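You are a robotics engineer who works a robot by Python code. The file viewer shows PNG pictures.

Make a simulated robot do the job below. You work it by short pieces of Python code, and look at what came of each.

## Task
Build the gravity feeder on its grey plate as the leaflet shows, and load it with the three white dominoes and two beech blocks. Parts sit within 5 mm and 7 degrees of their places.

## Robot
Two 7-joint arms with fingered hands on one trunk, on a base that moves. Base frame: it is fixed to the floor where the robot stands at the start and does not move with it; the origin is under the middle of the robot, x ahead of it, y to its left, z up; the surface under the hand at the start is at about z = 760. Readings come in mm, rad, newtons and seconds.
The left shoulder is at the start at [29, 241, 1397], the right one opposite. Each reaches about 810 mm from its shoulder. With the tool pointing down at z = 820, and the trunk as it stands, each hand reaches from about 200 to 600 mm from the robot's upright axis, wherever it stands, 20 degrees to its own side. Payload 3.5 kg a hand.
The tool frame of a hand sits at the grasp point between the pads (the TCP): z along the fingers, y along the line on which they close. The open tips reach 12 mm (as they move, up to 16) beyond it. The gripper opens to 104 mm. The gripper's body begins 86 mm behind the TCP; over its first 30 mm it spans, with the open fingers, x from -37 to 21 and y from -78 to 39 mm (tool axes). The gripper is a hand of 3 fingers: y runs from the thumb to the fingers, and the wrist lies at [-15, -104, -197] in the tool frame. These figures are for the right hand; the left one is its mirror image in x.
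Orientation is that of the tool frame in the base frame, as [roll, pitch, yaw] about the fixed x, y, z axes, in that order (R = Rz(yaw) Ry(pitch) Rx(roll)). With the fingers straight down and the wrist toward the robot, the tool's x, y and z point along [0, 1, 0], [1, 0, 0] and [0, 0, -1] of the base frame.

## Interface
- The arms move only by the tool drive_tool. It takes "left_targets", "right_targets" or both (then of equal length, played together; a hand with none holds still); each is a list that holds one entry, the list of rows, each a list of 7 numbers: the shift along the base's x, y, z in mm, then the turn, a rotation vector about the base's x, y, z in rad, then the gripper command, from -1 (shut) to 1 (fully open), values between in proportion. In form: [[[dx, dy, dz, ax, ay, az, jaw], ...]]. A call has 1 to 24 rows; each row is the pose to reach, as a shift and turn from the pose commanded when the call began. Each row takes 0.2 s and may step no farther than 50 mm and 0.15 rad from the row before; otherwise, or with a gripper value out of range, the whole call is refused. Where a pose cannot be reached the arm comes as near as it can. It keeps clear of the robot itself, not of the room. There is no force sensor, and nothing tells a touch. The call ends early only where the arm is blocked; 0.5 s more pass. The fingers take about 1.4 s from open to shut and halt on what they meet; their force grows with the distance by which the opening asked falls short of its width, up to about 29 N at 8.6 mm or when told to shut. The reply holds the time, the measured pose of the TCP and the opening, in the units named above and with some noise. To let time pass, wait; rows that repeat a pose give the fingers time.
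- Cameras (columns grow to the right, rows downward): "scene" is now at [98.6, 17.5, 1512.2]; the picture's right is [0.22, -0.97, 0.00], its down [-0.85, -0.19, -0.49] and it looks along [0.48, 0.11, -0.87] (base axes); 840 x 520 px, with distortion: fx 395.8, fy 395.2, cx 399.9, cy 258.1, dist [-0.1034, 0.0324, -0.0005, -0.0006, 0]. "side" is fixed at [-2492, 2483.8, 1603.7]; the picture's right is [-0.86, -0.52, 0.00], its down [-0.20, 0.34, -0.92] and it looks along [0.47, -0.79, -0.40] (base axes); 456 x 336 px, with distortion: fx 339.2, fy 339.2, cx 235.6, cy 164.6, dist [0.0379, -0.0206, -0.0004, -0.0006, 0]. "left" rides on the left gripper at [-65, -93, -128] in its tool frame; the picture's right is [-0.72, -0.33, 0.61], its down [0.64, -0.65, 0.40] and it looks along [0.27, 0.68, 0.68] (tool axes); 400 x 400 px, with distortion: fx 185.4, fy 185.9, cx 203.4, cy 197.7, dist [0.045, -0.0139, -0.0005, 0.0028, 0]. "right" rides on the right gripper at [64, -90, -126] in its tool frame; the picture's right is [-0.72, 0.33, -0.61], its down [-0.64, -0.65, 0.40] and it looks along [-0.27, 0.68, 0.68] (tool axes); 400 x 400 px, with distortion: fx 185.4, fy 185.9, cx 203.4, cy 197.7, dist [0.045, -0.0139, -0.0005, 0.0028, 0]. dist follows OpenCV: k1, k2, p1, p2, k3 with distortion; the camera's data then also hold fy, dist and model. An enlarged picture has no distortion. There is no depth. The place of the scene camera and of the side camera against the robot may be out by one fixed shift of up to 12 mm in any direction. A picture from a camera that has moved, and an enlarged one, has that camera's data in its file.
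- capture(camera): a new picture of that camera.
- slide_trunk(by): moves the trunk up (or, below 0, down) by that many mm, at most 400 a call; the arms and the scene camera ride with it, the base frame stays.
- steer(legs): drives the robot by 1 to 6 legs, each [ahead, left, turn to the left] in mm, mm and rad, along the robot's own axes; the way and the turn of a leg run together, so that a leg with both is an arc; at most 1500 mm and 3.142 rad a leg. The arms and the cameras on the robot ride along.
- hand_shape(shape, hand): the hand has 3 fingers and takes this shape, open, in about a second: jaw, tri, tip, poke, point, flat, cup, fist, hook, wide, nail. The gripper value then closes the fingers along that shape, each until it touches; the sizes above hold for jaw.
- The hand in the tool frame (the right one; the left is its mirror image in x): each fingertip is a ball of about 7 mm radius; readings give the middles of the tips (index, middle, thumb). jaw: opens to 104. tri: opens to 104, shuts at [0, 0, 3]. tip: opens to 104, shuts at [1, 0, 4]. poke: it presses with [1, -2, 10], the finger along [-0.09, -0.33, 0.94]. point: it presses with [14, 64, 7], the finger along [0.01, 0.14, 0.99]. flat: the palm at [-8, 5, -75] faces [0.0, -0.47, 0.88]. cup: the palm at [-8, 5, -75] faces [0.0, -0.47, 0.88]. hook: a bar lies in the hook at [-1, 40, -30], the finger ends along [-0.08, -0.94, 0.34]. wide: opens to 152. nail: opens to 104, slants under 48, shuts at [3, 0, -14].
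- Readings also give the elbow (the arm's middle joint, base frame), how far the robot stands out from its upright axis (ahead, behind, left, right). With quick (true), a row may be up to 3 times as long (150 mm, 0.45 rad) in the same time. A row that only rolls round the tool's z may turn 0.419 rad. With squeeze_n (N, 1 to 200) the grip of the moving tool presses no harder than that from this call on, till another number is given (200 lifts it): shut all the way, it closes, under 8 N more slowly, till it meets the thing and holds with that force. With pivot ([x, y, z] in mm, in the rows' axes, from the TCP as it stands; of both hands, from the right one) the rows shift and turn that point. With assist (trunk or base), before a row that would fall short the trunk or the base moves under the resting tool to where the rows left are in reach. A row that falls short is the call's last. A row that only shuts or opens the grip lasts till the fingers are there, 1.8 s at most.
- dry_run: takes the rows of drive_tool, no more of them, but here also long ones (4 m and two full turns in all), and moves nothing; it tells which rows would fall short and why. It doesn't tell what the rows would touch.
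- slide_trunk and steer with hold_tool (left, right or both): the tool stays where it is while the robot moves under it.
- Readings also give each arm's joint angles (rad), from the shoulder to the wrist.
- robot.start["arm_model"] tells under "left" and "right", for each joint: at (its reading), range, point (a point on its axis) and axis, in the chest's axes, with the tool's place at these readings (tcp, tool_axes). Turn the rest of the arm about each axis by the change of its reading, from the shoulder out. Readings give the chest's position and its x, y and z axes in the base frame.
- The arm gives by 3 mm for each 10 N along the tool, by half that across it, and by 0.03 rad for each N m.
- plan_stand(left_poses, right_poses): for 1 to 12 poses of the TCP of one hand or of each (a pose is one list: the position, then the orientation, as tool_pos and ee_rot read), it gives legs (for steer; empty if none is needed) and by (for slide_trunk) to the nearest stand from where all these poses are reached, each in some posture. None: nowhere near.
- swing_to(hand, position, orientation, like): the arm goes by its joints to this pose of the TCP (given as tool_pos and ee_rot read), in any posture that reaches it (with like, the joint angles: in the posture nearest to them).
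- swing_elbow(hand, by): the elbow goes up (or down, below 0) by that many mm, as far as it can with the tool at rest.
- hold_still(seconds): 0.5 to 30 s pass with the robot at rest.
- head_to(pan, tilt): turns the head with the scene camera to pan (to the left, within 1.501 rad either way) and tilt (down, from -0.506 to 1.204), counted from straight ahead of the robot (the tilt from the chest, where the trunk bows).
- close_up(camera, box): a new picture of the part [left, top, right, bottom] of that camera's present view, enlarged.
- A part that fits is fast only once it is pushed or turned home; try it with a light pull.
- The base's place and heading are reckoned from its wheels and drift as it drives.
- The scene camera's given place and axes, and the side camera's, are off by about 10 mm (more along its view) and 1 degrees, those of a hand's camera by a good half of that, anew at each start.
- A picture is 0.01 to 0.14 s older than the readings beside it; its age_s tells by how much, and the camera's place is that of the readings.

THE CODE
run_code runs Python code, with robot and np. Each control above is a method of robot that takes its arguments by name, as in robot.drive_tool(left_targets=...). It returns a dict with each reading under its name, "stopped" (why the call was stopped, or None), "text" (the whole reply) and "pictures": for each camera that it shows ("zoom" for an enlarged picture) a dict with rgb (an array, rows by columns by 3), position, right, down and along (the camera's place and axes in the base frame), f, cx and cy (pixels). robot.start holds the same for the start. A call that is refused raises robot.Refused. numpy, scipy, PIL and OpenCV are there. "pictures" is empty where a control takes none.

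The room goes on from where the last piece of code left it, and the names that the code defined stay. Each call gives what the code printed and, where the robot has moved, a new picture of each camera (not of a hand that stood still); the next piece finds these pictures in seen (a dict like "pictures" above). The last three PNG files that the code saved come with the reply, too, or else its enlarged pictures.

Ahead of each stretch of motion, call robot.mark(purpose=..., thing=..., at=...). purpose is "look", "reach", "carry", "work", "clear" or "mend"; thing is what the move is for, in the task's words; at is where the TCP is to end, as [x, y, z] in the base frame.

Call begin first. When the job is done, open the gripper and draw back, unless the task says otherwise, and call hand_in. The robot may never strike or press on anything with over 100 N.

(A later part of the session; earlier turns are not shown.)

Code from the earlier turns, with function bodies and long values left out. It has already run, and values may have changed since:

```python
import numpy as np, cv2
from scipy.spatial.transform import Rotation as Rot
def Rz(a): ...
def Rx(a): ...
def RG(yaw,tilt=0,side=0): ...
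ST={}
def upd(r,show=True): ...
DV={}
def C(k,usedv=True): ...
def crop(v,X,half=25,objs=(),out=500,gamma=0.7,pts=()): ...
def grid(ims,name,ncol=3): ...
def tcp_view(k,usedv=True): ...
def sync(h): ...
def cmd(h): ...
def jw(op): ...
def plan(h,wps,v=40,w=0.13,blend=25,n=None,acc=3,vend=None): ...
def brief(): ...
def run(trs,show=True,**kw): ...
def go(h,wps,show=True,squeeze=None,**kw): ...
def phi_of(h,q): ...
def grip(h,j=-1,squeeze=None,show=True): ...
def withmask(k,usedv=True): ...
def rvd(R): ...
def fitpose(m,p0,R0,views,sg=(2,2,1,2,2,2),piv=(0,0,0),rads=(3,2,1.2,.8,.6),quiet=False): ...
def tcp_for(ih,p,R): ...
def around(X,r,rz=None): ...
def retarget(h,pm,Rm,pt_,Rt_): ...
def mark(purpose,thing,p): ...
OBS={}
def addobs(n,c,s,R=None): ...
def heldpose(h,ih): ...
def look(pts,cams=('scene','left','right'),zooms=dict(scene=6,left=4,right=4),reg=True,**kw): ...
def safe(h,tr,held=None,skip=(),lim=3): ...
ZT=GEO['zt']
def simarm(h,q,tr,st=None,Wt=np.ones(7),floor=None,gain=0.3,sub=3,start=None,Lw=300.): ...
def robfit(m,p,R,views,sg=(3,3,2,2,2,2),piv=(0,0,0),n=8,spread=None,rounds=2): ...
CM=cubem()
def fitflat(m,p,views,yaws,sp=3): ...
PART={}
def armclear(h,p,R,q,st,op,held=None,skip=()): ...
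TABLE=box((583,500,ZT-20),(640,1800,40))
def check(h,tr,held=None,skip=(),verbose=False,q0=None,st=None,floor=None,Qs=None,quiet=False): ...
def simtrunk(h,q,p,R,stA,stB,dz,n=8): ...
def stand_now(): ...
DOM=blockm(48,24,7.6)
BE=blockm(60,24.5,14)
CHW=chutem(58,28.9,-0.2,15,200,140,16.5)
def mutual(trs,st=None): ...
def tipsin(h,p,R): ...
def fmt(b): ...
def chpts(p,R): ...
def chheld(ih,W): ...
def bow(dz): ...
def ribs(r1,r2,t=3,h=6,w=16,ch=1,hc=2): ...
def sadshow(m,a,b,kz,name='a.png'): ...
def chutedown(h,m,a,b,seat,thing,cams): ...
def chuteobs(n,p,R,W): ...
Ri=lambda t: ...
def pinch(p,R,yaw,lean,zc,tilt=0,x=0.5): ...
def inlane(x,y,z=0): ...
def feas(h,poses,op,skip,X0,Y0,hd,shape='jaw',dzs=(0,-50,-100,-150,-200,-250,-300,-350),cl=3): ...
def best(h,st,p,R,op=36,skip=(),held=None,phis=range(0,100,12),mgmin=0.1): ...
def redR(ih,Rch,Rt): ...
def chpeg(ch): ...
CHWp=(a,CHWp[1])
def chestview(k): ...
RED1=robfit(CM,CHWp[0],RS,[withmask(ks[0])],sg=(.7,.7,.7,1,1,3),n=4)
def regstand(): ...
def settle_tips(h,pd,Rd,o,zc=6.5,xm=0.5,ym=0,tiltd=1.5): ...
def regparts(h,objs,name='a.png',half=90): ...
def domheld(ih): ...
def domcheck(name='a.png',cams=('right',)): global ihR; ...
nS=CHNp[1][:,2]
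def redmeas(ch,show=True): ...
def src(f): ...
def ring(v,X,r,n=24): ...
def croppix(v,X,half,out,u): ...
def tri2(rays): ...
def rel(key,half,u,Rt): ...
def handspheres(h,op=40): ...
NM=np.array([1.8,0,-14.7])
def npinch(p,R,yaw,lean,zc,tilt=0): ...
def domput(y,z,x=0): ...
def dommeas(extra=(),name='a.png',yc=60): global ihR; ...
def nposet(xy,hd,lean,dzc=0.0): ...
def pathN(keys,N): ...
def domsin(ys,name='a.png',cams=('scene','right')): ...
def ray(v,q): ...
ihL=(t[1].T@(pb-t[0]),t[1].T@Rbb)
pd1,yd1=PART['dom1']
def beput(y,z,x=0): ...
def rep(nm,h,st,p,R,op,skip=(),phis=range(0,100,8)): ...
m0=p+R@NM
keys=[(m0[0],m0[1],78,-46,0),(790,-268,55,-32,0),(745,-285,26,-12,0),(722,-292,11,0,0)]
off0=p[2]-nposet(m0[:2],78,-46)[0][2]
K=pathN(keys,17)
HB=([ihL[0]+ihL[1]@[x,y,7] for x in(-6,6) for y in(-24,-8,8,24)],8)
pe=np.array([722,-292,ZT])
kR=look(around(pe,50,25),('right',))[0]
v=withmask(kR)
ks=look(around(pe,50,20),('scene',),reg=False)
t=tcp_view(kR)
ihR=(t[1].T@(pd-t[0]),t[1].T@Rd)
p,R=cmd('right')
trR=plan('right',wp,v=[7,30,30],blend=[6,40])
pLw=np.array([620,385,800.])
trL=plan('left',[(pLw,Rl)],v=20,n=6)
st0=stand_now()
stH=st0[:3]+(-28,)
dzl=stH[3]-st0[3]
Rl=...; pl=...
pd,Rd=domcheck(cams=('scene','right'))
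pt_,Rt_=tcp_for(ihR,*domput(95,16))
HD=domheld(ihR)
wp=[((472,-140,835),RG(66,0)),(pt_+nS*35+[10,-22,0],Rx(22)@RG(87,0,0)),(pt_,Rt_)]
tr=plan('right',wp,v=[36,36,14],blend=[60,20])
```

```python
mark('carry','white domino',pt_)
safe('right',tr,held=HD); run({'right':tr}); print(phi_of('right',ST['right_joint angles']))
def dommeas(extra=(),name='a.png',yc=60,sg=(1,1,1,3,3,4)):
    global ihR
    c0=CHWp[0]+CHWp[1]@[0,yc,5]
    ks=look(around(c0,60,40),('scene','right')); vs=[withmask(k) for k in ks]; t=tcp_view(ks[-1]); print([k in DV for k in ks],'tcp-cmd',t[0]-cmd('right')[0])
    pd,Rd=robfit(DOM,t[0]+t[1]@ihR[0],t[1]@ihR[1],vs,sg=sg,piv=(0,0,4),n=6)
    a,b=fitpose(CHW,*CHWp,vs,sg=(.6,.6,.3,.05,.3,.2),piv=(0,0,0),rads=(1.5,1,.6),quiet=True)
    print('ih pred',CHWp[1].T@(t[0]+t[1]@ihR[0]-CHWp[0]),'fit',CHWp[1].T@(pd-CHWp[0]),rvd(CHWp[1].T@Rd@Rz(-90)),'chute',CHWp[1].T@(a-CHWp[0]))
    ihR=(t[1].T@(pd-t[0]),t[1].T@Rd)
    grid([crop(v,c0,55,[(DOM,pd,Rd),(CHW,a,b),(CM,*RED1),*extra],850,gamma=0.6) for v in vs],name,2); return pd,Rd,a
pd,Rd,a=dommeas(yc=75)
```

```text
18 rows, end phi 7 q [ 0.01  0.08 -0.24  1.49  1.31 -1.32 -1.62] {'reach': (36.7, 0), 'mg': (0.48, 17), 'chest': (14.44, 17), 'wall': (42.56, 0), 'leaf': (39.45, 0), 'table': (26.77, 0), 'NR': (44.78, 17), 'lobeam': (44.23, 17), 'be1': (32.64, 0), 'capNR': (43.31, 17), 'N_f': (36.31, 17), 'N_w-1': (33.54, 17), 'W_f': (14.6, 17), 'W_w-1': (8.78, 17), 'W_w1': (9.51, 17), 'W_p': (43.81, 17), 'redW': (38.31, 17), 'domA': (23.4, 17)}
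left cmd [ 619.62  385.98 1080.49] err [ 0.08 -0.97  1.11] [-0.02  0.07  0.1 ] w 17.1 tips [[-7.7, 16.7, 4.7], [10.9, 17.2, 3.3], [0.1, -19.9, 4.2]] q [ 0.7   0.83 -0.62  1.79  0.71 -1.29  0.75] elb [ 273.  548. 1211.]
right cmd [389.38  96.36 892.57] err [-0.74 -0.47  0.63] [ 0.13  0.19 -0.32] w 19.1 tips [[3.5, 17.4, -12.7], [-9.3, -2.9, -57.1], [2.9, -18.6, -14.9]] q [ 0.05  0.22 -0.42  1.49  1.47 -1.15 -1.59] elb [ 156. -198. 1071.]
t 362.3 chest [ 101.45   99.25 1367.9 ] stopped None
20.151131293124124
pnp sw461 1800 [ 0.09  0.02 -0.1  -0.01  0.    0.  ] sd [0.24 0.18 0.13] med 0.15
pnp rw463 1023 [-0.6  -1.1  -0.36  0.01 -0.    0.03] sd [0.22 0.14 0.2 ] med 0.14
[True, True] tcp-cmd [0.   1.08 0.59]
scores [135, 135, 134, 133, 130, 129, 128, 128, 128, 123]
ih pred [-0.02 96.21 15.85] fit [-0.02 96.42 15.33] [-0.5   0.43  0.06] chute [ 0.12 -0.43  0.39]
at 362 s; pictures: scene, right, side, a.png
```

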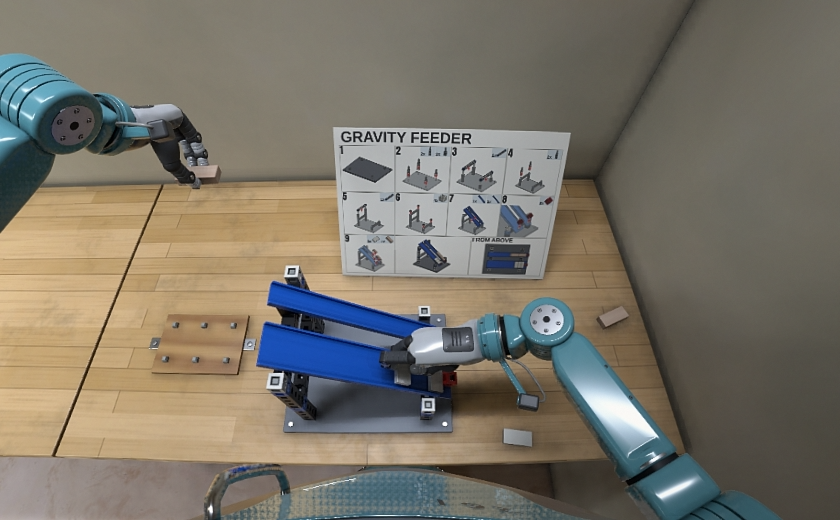

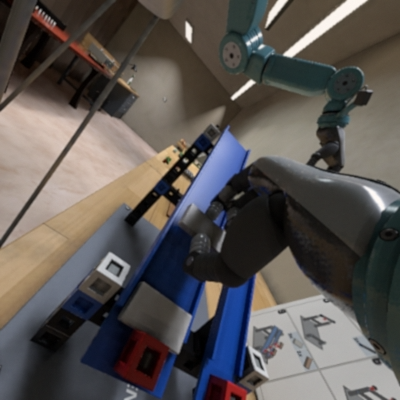

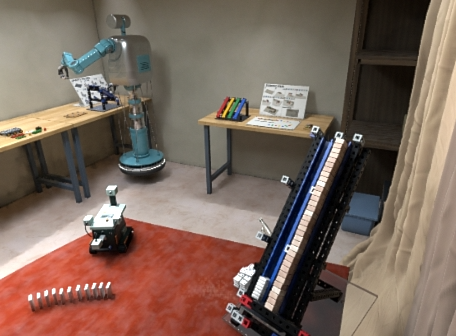

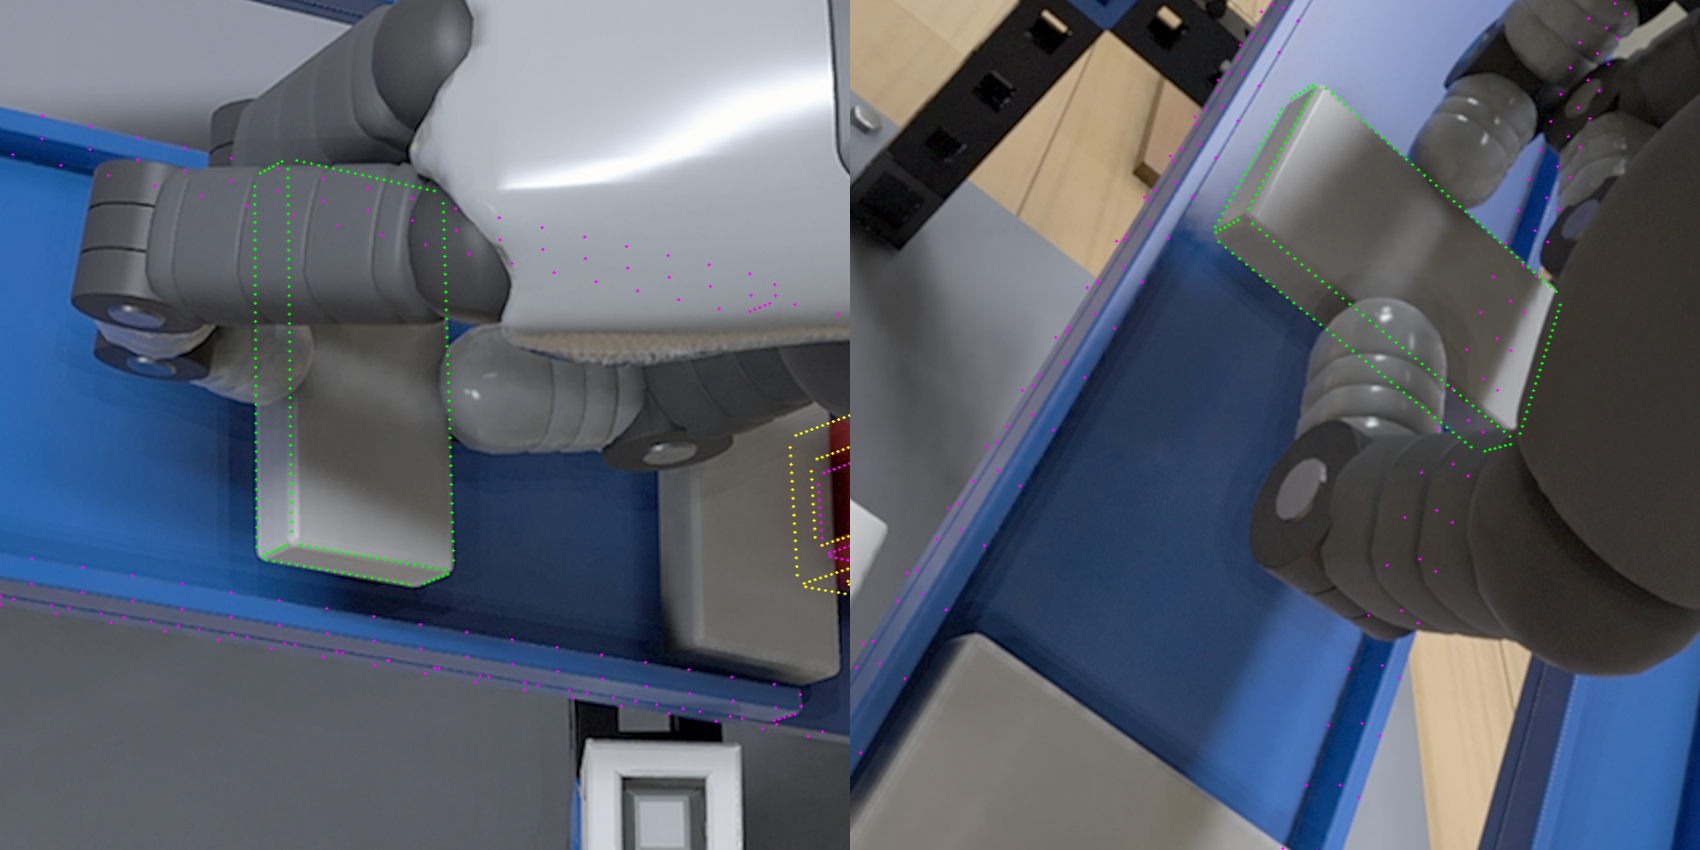

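```python
pc,Rc=retarget('right',pd,Rd,*domput(95,1.5))
mark('carry','white domino',pc)
tr=plan('right',[(pc+nS*10,Rc),(pc,Rc)],v=[4,4],w=0.04,blend=1.5,acc=2); safe('right',tr,skip=('W_f',),lim=2)
run({'right':tr})
pd,Rd,a=dommeas(yc=80)
def becheck(h,ih,name='b.png',cams=None,sg=(1.5,1.5,1.5,5,5,3)):
    ks=look(around(heldpose(h,ih)[0],42,25),cams or ('scene',h)); vs=[withmask(k) for k in ks]; t=tcp_view(ks[-1])
    pb,Rb_=robfit(BE,t[0]+t[1]@ih[0],t[1]@ih[1],vs,sg=sg,piv=(0,0,7),n=6); ih2=(t[1].T@(pb-t[0]),t[1].T@Rb_); print('ih',ih2[0],ih2[0]-ih[0],rvd(ih2[1]@ih[1].T)); o=tipsin(h,pb,Rb_)
    grid([crop(v,pb+Rb_@[0,0,7],45,[(BE,pb,Rb_)],850,gamma=0.6) for v in vs],name,len(vs)); return ih2,pb,Rb_
ihL,pb,Rbb=becheck('left',ihL)
```

```text
5 rows, end phi 19 q [ 0.06  0.2  -0.42  1.43  1.48 -1.14 -1.65] {'mg': (0.6, 4), 'chest': (44.6, 4), 'NR': (39.9, 4), 'lobeam': (37.56, 4), 'capNR': (38.57, 4), 'N_f': (43.76, 4), 'N_w-1': (38.75, 4), 'W_w-1': (17.59, 4), 'W_w1': (15.67, 4), 'redW': (39.37, 4), 'domA': (22.8, 4)}
left cmd [ 619.62  385.98 1080.49] err [ 0.06 -1.07  1.21] [-0.08  0.07  0.1 ] w 17.1 tips [[-7.7, 16.7, 4.7], [10.9, 17.2, 3.3], [0.1, -19.9, 4.2]] q [ 0.7   0.83 -0.62  1.79  0.71 -1.29  0.75] elb [ 275.  550. 1212.]
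right cmd [389.4  103.16 880.47] err [ 0.13 -1.13 -0.47] [ 0.25  0.1  -0.02] w 19.1 tips [[3.5, 17.4, -12.7], [-9.3, -2.9, -57.1], [4.0, -17.0, -14.8]] q [ 0.07  0.23 -0.48  1.43  1.53 -1.09 -1.65] elb [ 158. -199. 1074.]
t 363.8 chest [ 101.45   99.25 1367.6 ] stopped None
pnp sw465 1800 [-0.   -0.01 -0.1  -0.01 -0.01  0.  ] sd [0.24 0.18 0.13] med 0.15
pnp rw467 894 [-0.77 -2.3  -0.63 -0.02  0.03  0.01] sd [0.24 0.17 0.23] med 0.15
[True, True] tcp-cmd [ 0.02  0.76 -0.21]
scores [144, 144, 144, 143, 143, 142, 141, 140, 140, 139]
ih pred [ 0.03 94.27  1.01] fit [-0.09 94.35  1.02] [-0.61 -0.17  0.39] chute [ 0.14 -0.38  0.38]
pnp lw470 1222 [ 1.14  1.64 -0.35  0.05  0.    0.01] sd [0.23 0.2  0.08] med 0.2
scores [195, 183, 183, 182, 182, 182, 181, 180, 180, 176]
ih [ 0.82 -2.58 12.94] [-0.36 -0.37 -0.1 ] [0.23 0.84 0.29]
tips in part [[19.5, -6.3, 9.7], [19.0, 12.3, 8.6], [-17.5, -0.5, 8.4]]
at 364 s; pictures: scene, right, side, a.png, b.png
```

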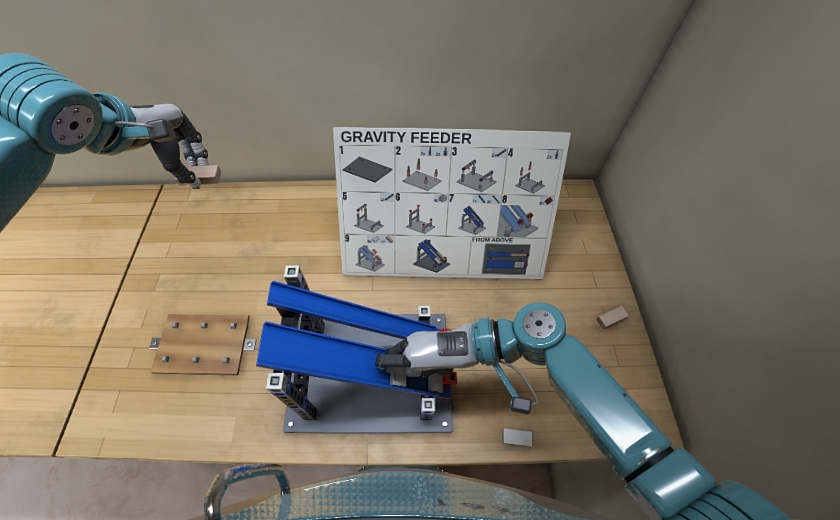

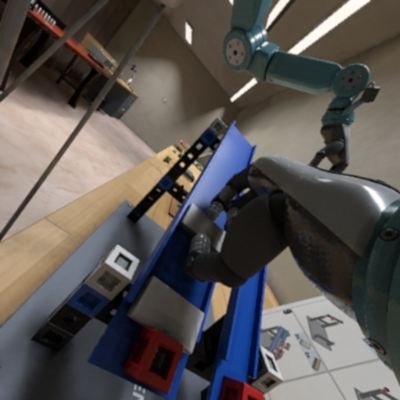

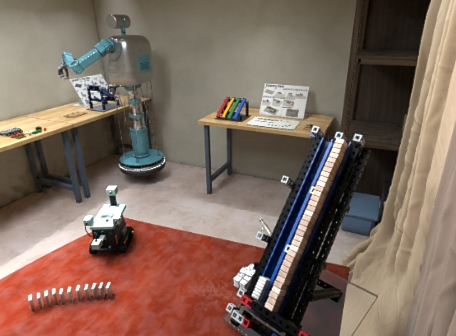

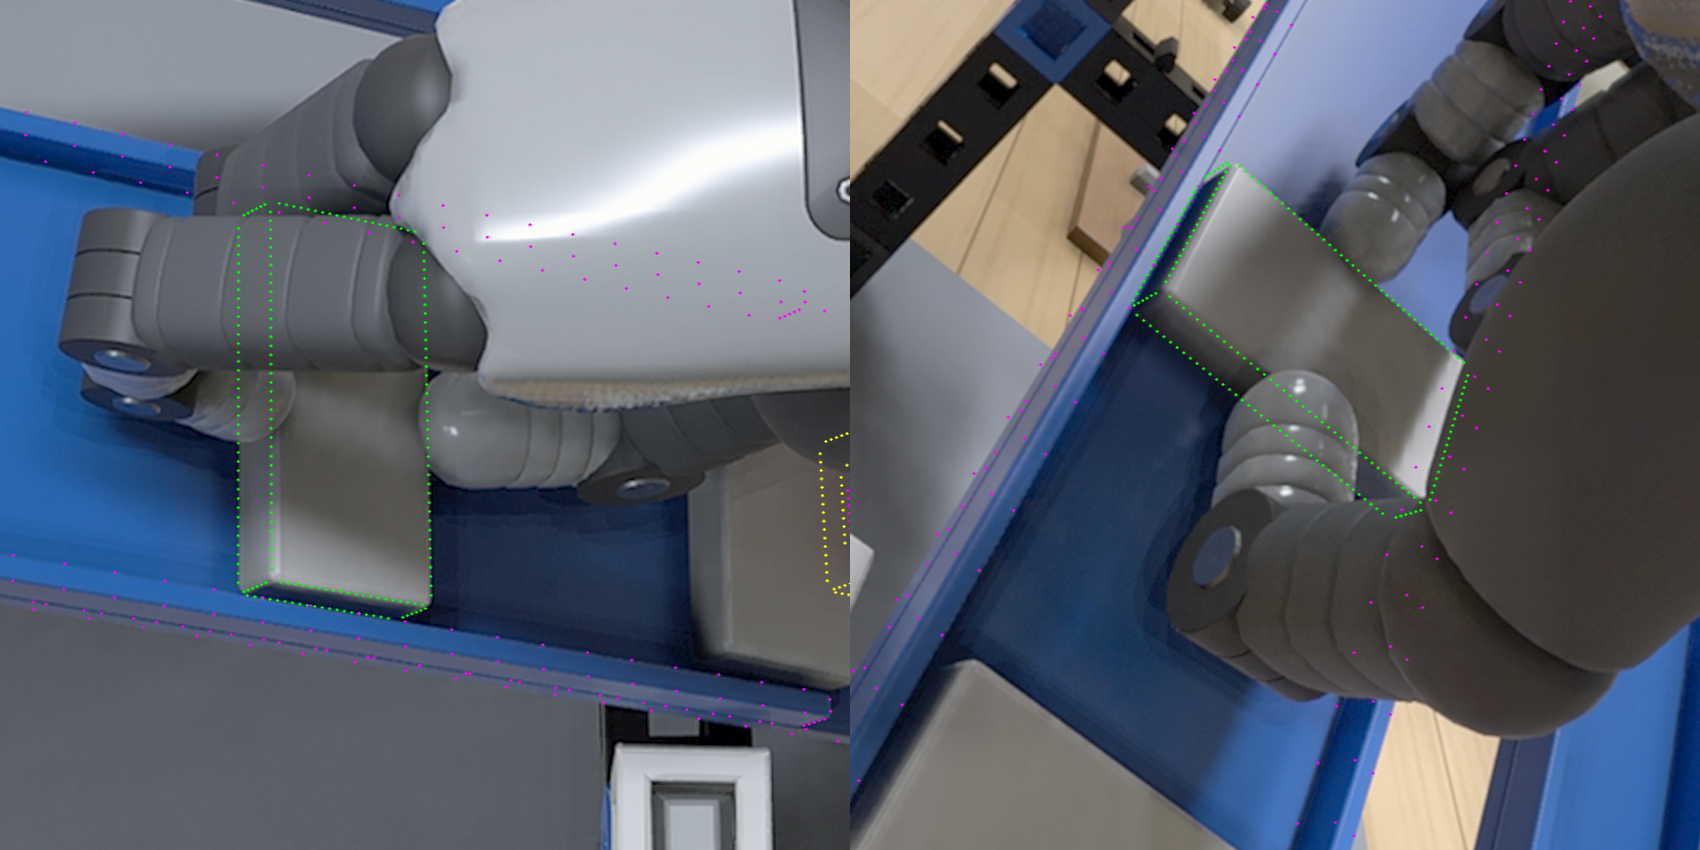

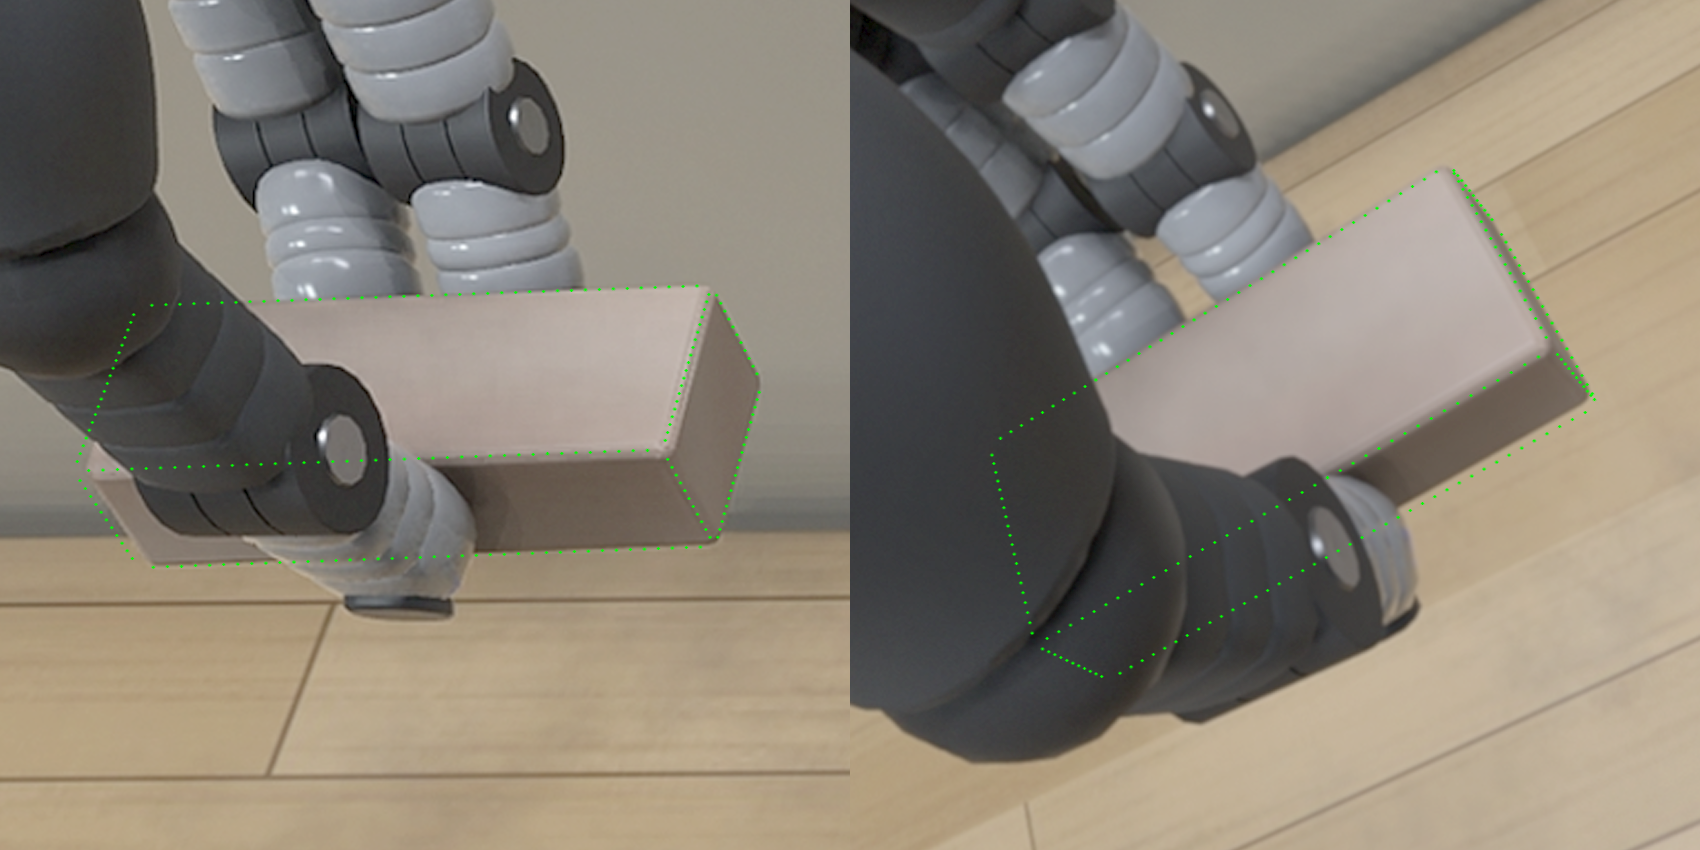

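```python
p,R=cmd('right'); mark('clear','white domino',p+nS*34)
grip('right',jw(31),show=False)
go('right',[(p+nS*34,R,jw(32))],v=10,acc=2)
DIN=domsin([22,46])
addobs('domB',CHWp[0]+CHWp[1]@[0,46,3.8],(48,24,7.6),CHWp[1])
```

```text
left cmd [ 619.62  385.98 1080.49] err [-0.02 -0.96  1.21] [-0.08  0.07  0.1 ] w 17.7 tips [[-6.0, 16.7, 3.3], [10.9, 17.2, 3.3], [-0.4, -20.2, 3.8]] q [ 0.7   0.83 -0.62  1.79  0.71 -1.29  0.75] elb [ 273.  550. 1213.]
right cmd [389.49  83.6  908.28] err [-0.27  0.22 -0.58] [ 0.14 -0.01  0.04] w 30.6 tips [[1.3, 23.4, -13.4], [-9.1, -3.9, -46.5], [1.6, -22.1, -15.1]] q [ 0.05  0.3  -0.45  1.56  1.54 -1.12 -1.55] elb [ 153. -216. 1077.]
t 366.3 chest [ 101.35   99.27 1367.6 ] stopped None
pnp sw472 1800 [ 0.04  0.06 -0.04 -0.01 -0.    0.01] sd [0.23 0.18 0.13] med 0.15
pnp rw474 1040 [-0.47 -2.38 -0.21 -0.04  0.01 -0.04] sd [0.24 0.16 0.2 ] med 0.14
scores [170, 170, 167, 167, 159, 157, 153, 144, 143, 140]
[ 0.9  21.71  1.65] [ 1.21 -0.82  0.8 ]
scores [210, 209, 209, 208, 207, 203, 201, 183, 176, 174]
[-0.03 45.97  1.39] [-1.01 -0.91 -0.41]
at 366 s; pictures: scene, right, side, a.png
```

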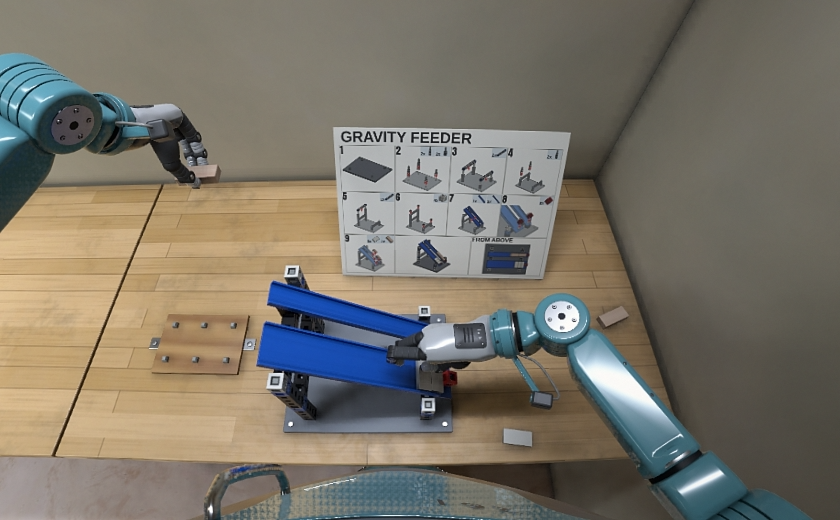

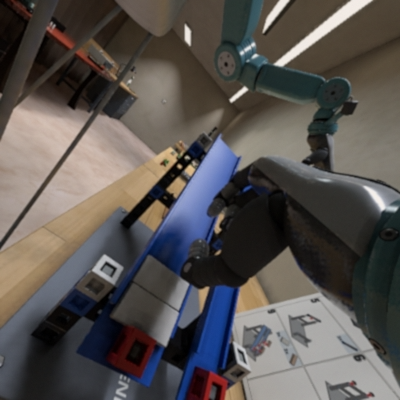

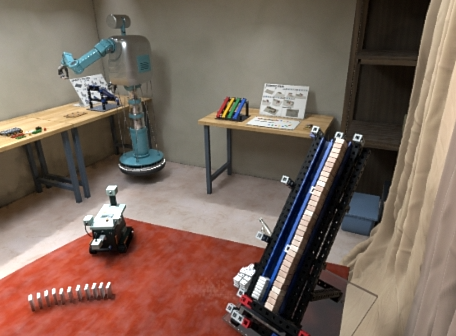

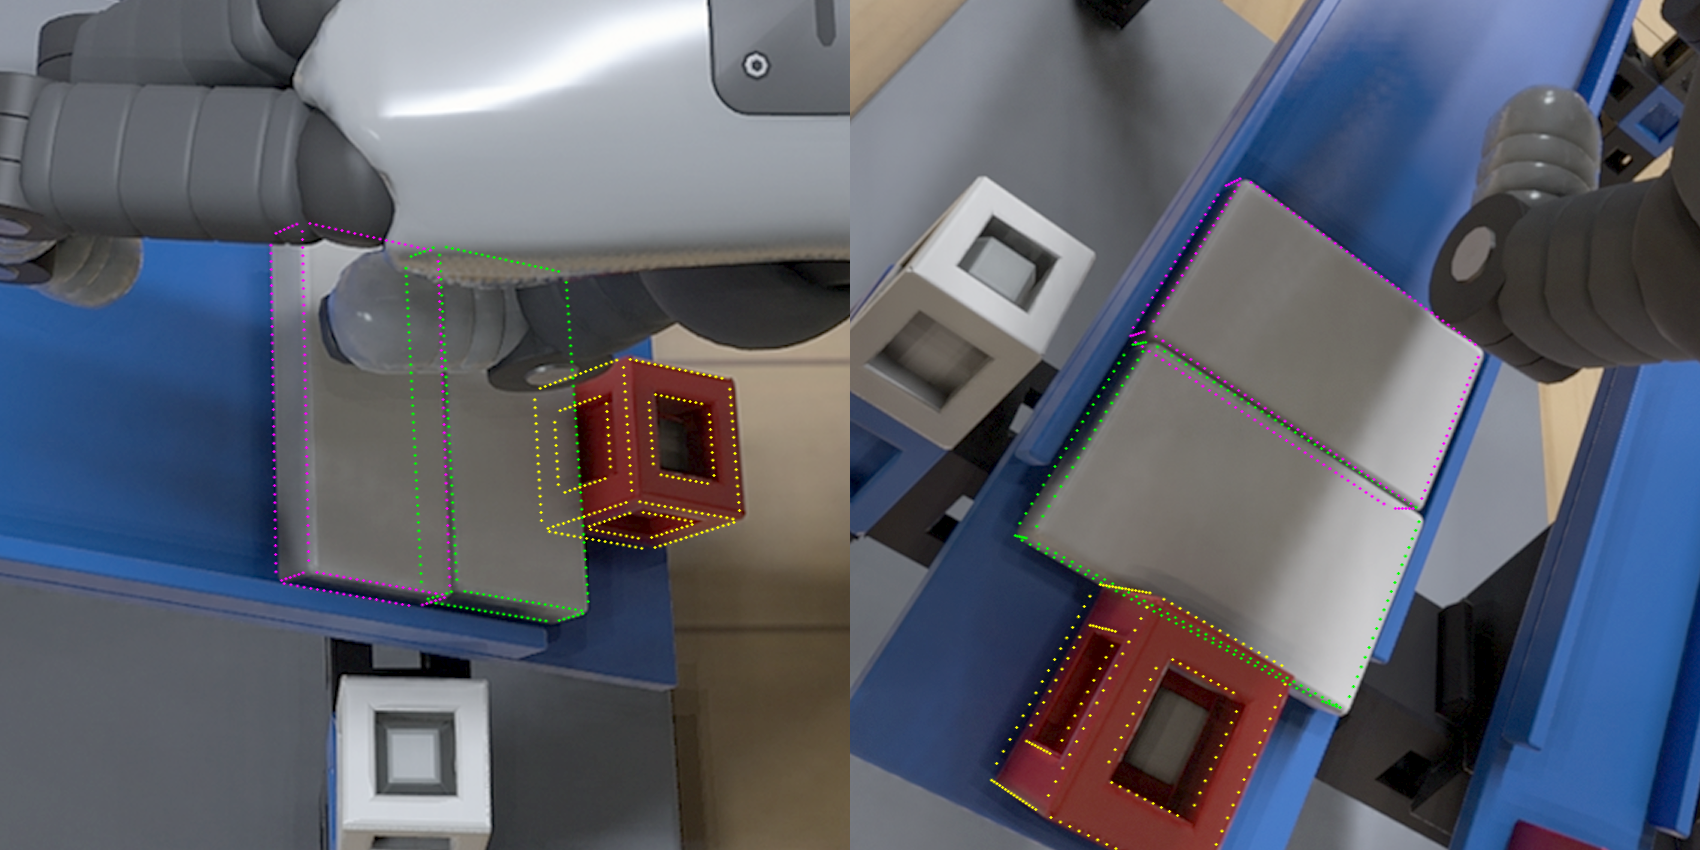

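```python
ks=look(around(pd1,45,15),('scene',)); v=C(ks[0]); pf,yf=fitflat(DOM,pd1,[v],[yd1],sp=1.5); print(pf,yf,TABLE)
pd1,yd1=pf,yf; PART['dom1']=(pf,yf)
p,R=cmd('right')
for nm,hd,mid in (('fwd',yd1,RG(45)),('rev',yd1+180,RG(128))):
    gh,Rh=nposet(pd1[:2],hd,0,17)
    wp=[((345,-45,885),mid),(gh+[3,3,45],Rz(4 if nm=='fwd' else -4)@Rh),(gh,Rh,jw(35))]
    tr=plan('right',wp,v=[35,30,15],w=0.14,blend=[50,20]); print(nm,end=' '); check('right',tr,skip=('dom1',),verbose=False)
    print([round(phi_of('right',q)) for q in simarm('right',ST['right_joint angles'],tr)])
grid([crop(v,pf,60,[(DOM,pf,Rz(yf))],800,gamma=0.7)],'a.png',1)
```

```text
[ 301.34 -103.19  759.78] -9.149746780793857 {'c': array([583.  , 500.  , 739.78]), 'h': array([320., 900.,  20.]), 'R': array([[1., 0., 0.],
       [0., 1., 0.],
       [0., 0., 1.]])}
fwd 19 rows, end phi -40 q [-0.62 -0.29  0.14  1.79 -0.08 -0.45 -0.12] {'mg': (0.11, 18), 'chest': (-70.28, 18), 'table': (16.3, 18), 'W_f': (37.21, 0), 'W_w-1': (37.11, 0), 'W_w1': (39.57, 0), 'W_p': (44.76, 1), 'redW': (39.48, 0), 'domA': (39.16, 0), 'domB': (33.68, 0)}
[27, 28, 30, 30, 29, 27, 23, 18, 13, 8, 2, -6, -15, -25, -35, -36, -38, -40, -40]
rev 17 rows, end phi 58 q [ 0.36  0.48 -1.05  1.32  1.08 -1.56 -2.34] {'mg': (0.38, 12), 'table': (16.3, 16), 'W_f': (37.42, 0), 'W_w-1': (36.51, 0), 'W_w1': (40.64, 0), 'W_p': (44.91, 1), 'redW': (39.47, 0), 'domA': (39.43, 0), 'domB': (33.89, 0)}
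[28, 31, 35, 38, 41, 44, 46, 48, 50, 52, 54, 56, 57, 58, 58, 58, 58]
at 366 s; pictures: a.png
```

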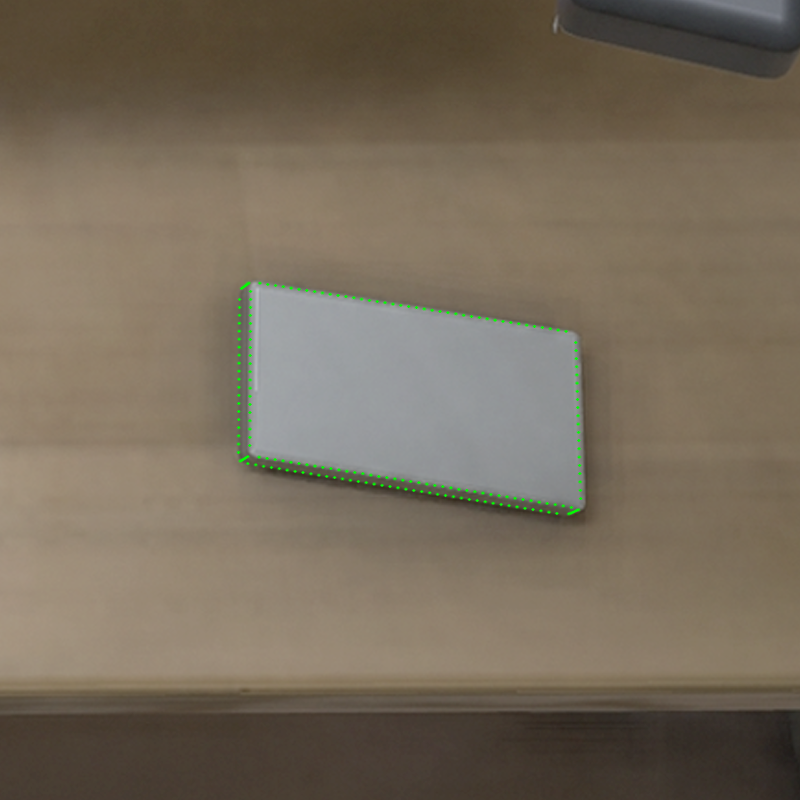

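```python
g1,R1=nposet(pd1[:2],yd1+180,0)
mark('reach','white domino',g1)
safe('right',tr,skip=('dom1',),lim=10); run({'right':tr}); print(phi_of('right',ST['right_joint angles']))
ks=look(around(pd1,50,20),('scene','right')); vs=[withmask(k) for k in ks]; print([k in DV for k in ks], tcp_view(ks[1])[0]-cmd('right')[0])
pf,yf=fitflat(DOM,pd1,vs[1:],[yd1],sp=1.5); print(pf,yf); o=tipsin('right',pf,Rz(yf+180))
grid([crop(v,pf+[0,0,10],50,[(DOM,pf,Rz(yf))],850,gamma=0.55) for v in vs],'a.png',2)
```

```text
17 rows, end phi 58 q [ 0.36  0.48 -1.05  1.32  1.08 -1.56 -2.34] {'mg': (0.38, 12), 'table': (16.3, 16), 'W_f': (37.42, 0), 'W_w-1': (36.51, 0), 'W_w1': (40.64, 0), 'W_p': (44.91, 1), 'redW': (39.47, 0), 'domA': (39.43, 0), 'domB': (33.89, 0)}
left cmd [ 619.62  385.98 1080.49] err [-0.02 -0.96  1.21] [-0.08  0.07  0.1 ] w 17.7 tips [[-6.0, 16.7, 3.3], [11.2, 18.5, 4.5], [-0.4, -20.2, 3.8]] q [ 0.7   0.83 -0.62  1.79  0.71 -1.29  0.75] elb [ 273.  550. 1213.]
right cmd [ 301.63 -101.41  769.48] err [ 0.53 -0.43 -0.38] [ 0.06  0.37 -0.21] w 33.5 tips [[1.9, 24.9, -12.8], [-9.1, -3.9, -46.5], [2.1, -24.8, -15.0]] q [ 0.36  0.48 -1.06  1.31  1.09 -1.55 -2.33] elb [ 227. -260. 1110.]
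t 370.2 chest [ 101.35   99.27 1367.6 ] stopped None
58.25350776301181
pnp sw477 1800 [ 0.11  0.13  0.05 -0.01  0.01  0.  ] sd [0.24 0.18 0.13] med 0.15
pnp rw479 78 [-0.01 -2.32 -0.38  0.01  0.01 -0.03] sd [0.3  0.19 0.27] med 0.31
[True, True] [-1.45  0.43 -0.77]
[ 301.13 -103.31  759.78] -9.39847047170894
tips in part [[26.1, -0.2, 21.9], [-2.8, -11.2, 55.4], [-23.6, -0.1, 23.8]]
at 370 s; pictures: scene, right, side, a.png
```

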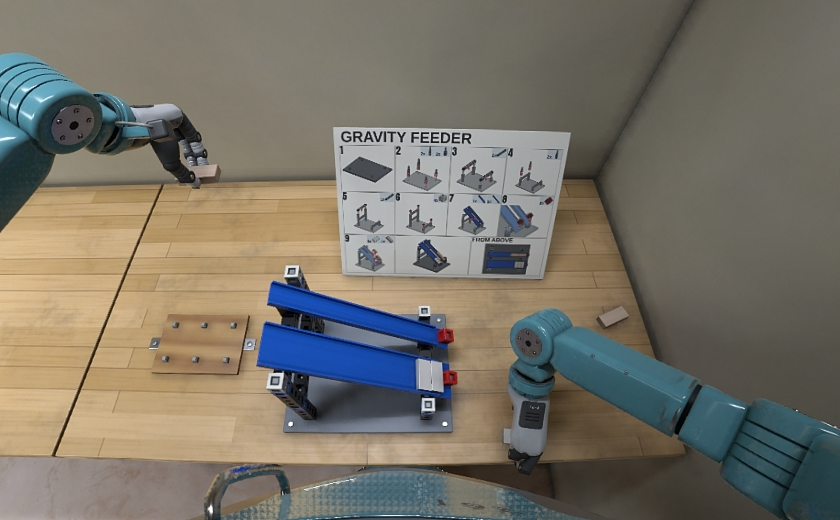

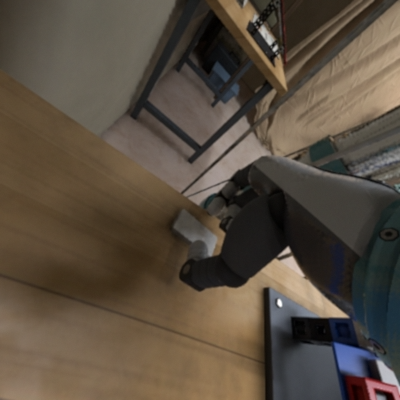

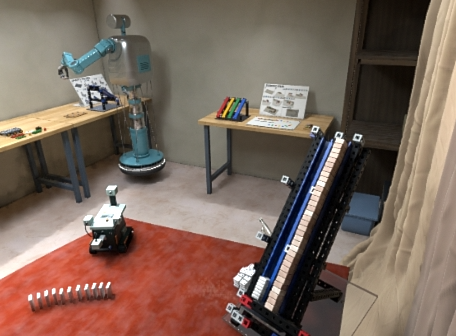

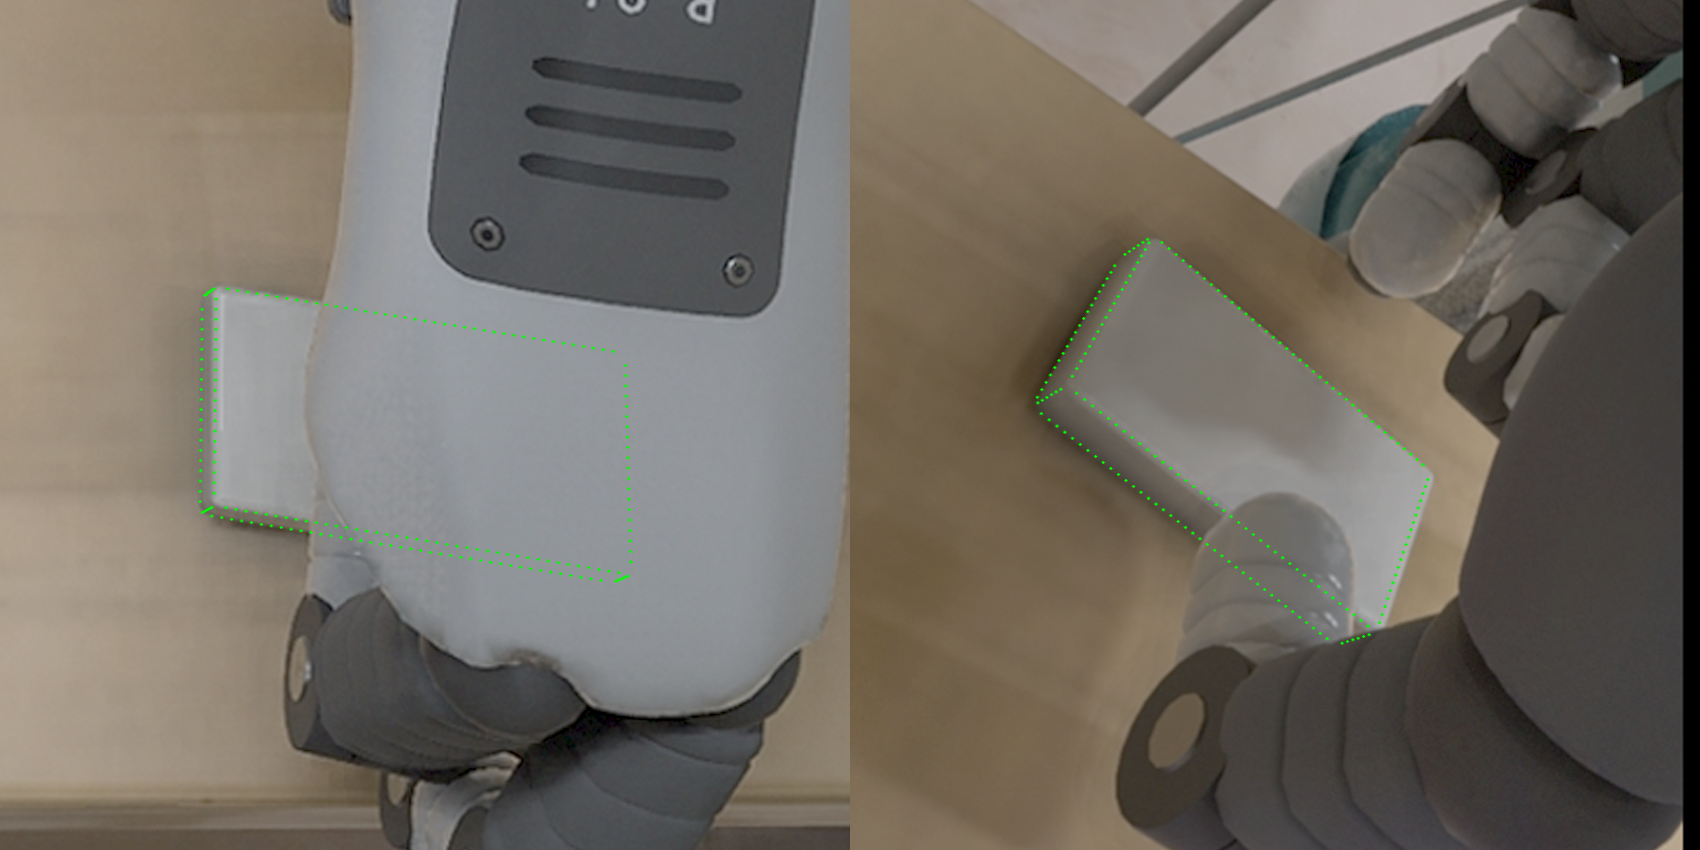

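```python
pd1,yd1=pf,yf; p,R=cmd('right'); g1=p+Rz(yf+180)@[-1.0,0,-17.2]
mark('reach','white domino',g1)
go('right',[(g1,R)],v=5,acc=2)
grip('right',-1,squeeze=5)
kR=look(around(pd1,50,20),('right',))[0]; v=withmask(kR); print(kR in DV,tcp_view(kR)[0]-cmd('right')[0])
pd,Rd=robfit(DOM,pd1,Rz(yd1+180),[v],sg=(2,1,0.7,1,2,3),piv=(0,0,7),n=6); print(pd,rvd(Rz(-yd1-180)@Rd)); o=tipsin('right',pd,Rd)
grid([crop(v,pd1+[0,0,8],40,[(DOM,pd,Rd)],850,gamma=0.55)],'a.png',1)
```

```text
left cmd [ 619.62  385.98 1080.49] err [-0.2  -0.73  1.31] [-0.07 -0.05  0.12] w 17.7 tips [[-6.0, 16.7, 3.3], [11.2, 18.5, 4.5], [-0.4, -20.2, 3.8]] q [ 0.7   0.83 -0.62  1.79  0.71 -1.29  0.75] elb [ 273.  550. 1213.]
right cmd [ 302.61 -101.57  752.28] err [0.32 0.24 1.32] [ 0.    0.38 -0.16] w 34.2 tips [[1.5, 24.5, -14.0], [-9.1, -3.9, -46.5], [2.1, -24.8, -15.0]] q [ 0.37  0.44 -1.07  1.22  1.08 -1.52 -2.38] elb [ 225. -247. 1104.]
t 371.5 chest [ 101.08   99.5  1367.6 ] stopped None
left cmd [ 619.62  385.98 1080.49] err [-0.01 -0.86  1.21] [-0.08  0.07  0.1 ] w 17.7 tips [[-6.0, 16.7, 3.3], [11.2, 18.5, 4.5], [-0.4, -20.2, 3.8]] q [ 0.7   0.83 -0.62  1.79  0.71 -1.29  0.75] elb [ 273.  550. 1213.]
right cmd [ 302.61 -101.57  752.28] err [1.25 0.43 0.72] [-0.08  0.22 -0.1 ] w 25.8 tips [[0.9, 17.8, -13.5], [-9.1, -3.9, -46.5], [2.0, -19.8, -15.0]] q [ 0.37  0.44 -1.07  1.22  1.08 -1.52 -2.38] elb [ 225. -247. 1104.]
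t 372.2 chest [ 101.26   99.38 1367.6 ] stopped None
pnp rw481 38 [ 0.11 -0.88  1.32  0.    0.   -0.03] sd [0.3  0.26 0.26] med 0.38
True [-0.82  0.22  0.  ]
scores [63, 62, 62, 61, 61, 61, 61, 60, 58, 58]
[ 302.34 -103.37  759.54] [-0.64 -0.65 -0.16]
tips in part [[18.7, -1.0, 6.1], [-2.8, -11.5, 39.1], [-18.9, -0.1, 7.8]]
at 372 s; pictures: scene, right, side, a.png
```

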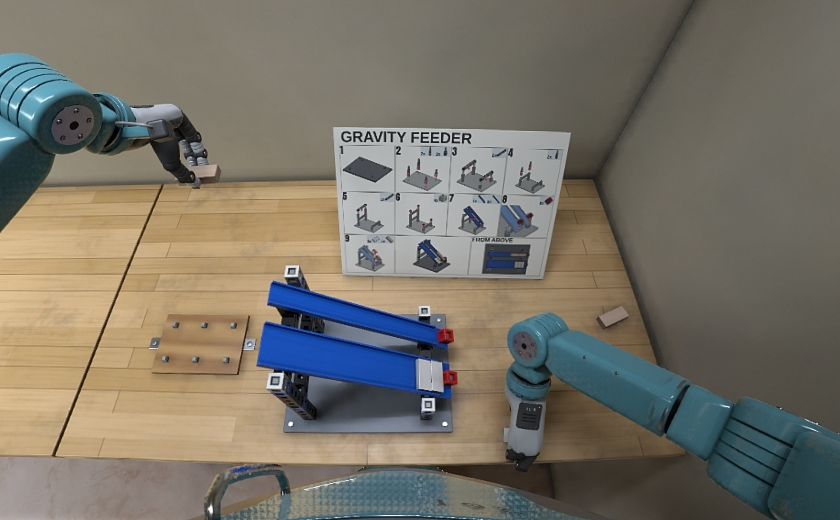

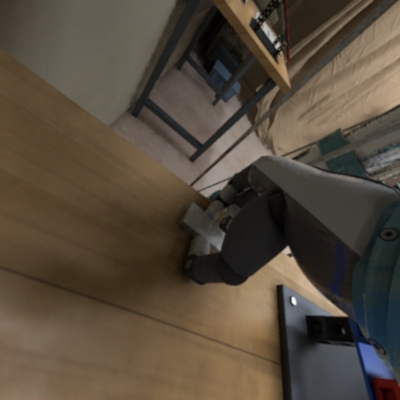

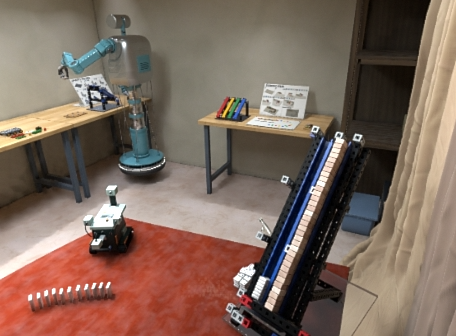

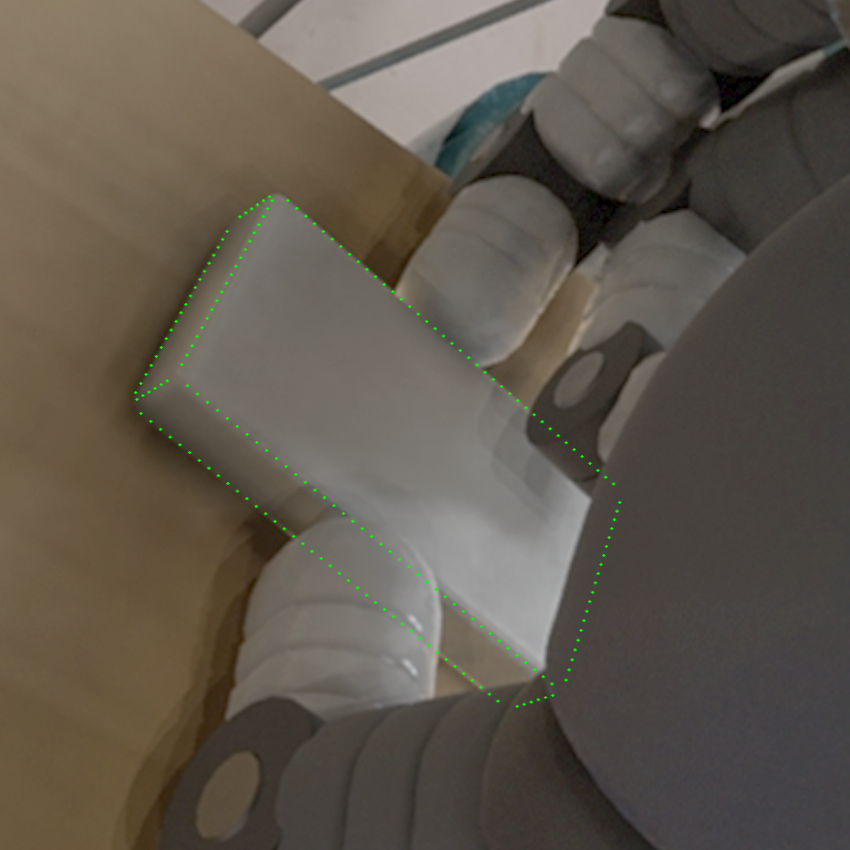

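```python
t=tcp_view(kR); ihR=(t[1].T@(pd-t[0]),t[1].T@Rd); ihR0=ihR; print(ihR[0]); OBS.pop('dom1',None)
p,R=cmd('right'); mark('carry','white domino',p+[0,0,16])
run({'right':[(p+[0,0,2],R,-1),(p+[0,0,8],R,-1),(p+[1,0,16],R,-1)]})
pd,Rd=domcheck()
pt_,Rt_=tcp_for(ihR,*domput(119,17)); HD=domheld(ihR)
p,R=cmd('right')
wp=[(p+[22,0,55],Rz(-10)@R),((362,-20,905),Rx(12)@RG(120)),(pt_+nS*30+[0,-18,0],Rx(30)@RG(94,0,0)),(pt_,Rt_)]
tr=plan('right',wp,v=[22,34,34,13],w=0.13,blend=[20,50,18]); check('right',tr,held=HD); print([round(phi_of('right',q)) for q in simarm('right',ST['right_joint angles'],tr)]); mutual({'right':tr})
```

```text
[ 1.91 -0.82 -7.26]
left cmd [ 619.62  385.98 1080.49] err [ 0.09 -0.87  1.21] [-0.08  0.07  0.1 ] w 17.7 tips [[-6.0, 16.7, 3.3], [11.2, 18.5, 4.5], [-0.4, -20.2, 3.8]] q [ 0.7   0.83 -0.62  1.79  0.71 -1.29  0.75] elb [ 273.  550. 1213.]
right cmd [ 303.61 -101.57  768.28] err [-0.98  0.28  0.02] [-0.06  0.33 -0.1 ] w 19.6 tips [[1.8, 17.3, -12.6], [-8.7, -2.7, -54.7], [1.5, -19.4, -15.3]] q [ 0.37  0.47 -1.06  1.29  1.09 -1.55 -2.34] elb [ 225. -254. 1106.]
t 373.3 chest [ 101.36   99.36 1367.6 ] stopped None
scores [62, 62, 61, 61, 61, 61, 61, 61, 61, 60]
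ih [ 2.4  -1.46 -7.46] [1.89 0.55 0.31]
tips in part [[18.6, -0.4, 5.6], [-2.4, -11.2, 47.2], [-18.1, -1.1, 7.3]]
18 rows, end phi 23 q [ 0.09  0.25 -0.51  1.48  1.57 -1.09 -1.6 ] {'mg': (0.38, 3), 'table': (21.78, 0), 'N_f': (36.79, 17), 'N_w-1': (33.87, 17), 'W_f': (15.3, 17), 'W_w-1': (9.72, 17), 'W_w1': (10.38, 17), 'domA': (40.61, 17), 'domB': (20.76, 17)}
[58, 58, 58, 57, 55, 54, 52, 50, 48, 45, 42, 38, 34, 30, 28, 26, 24, 23]
mutual 313 15
at 373 s; pictures: scene, right, side, a.png
```

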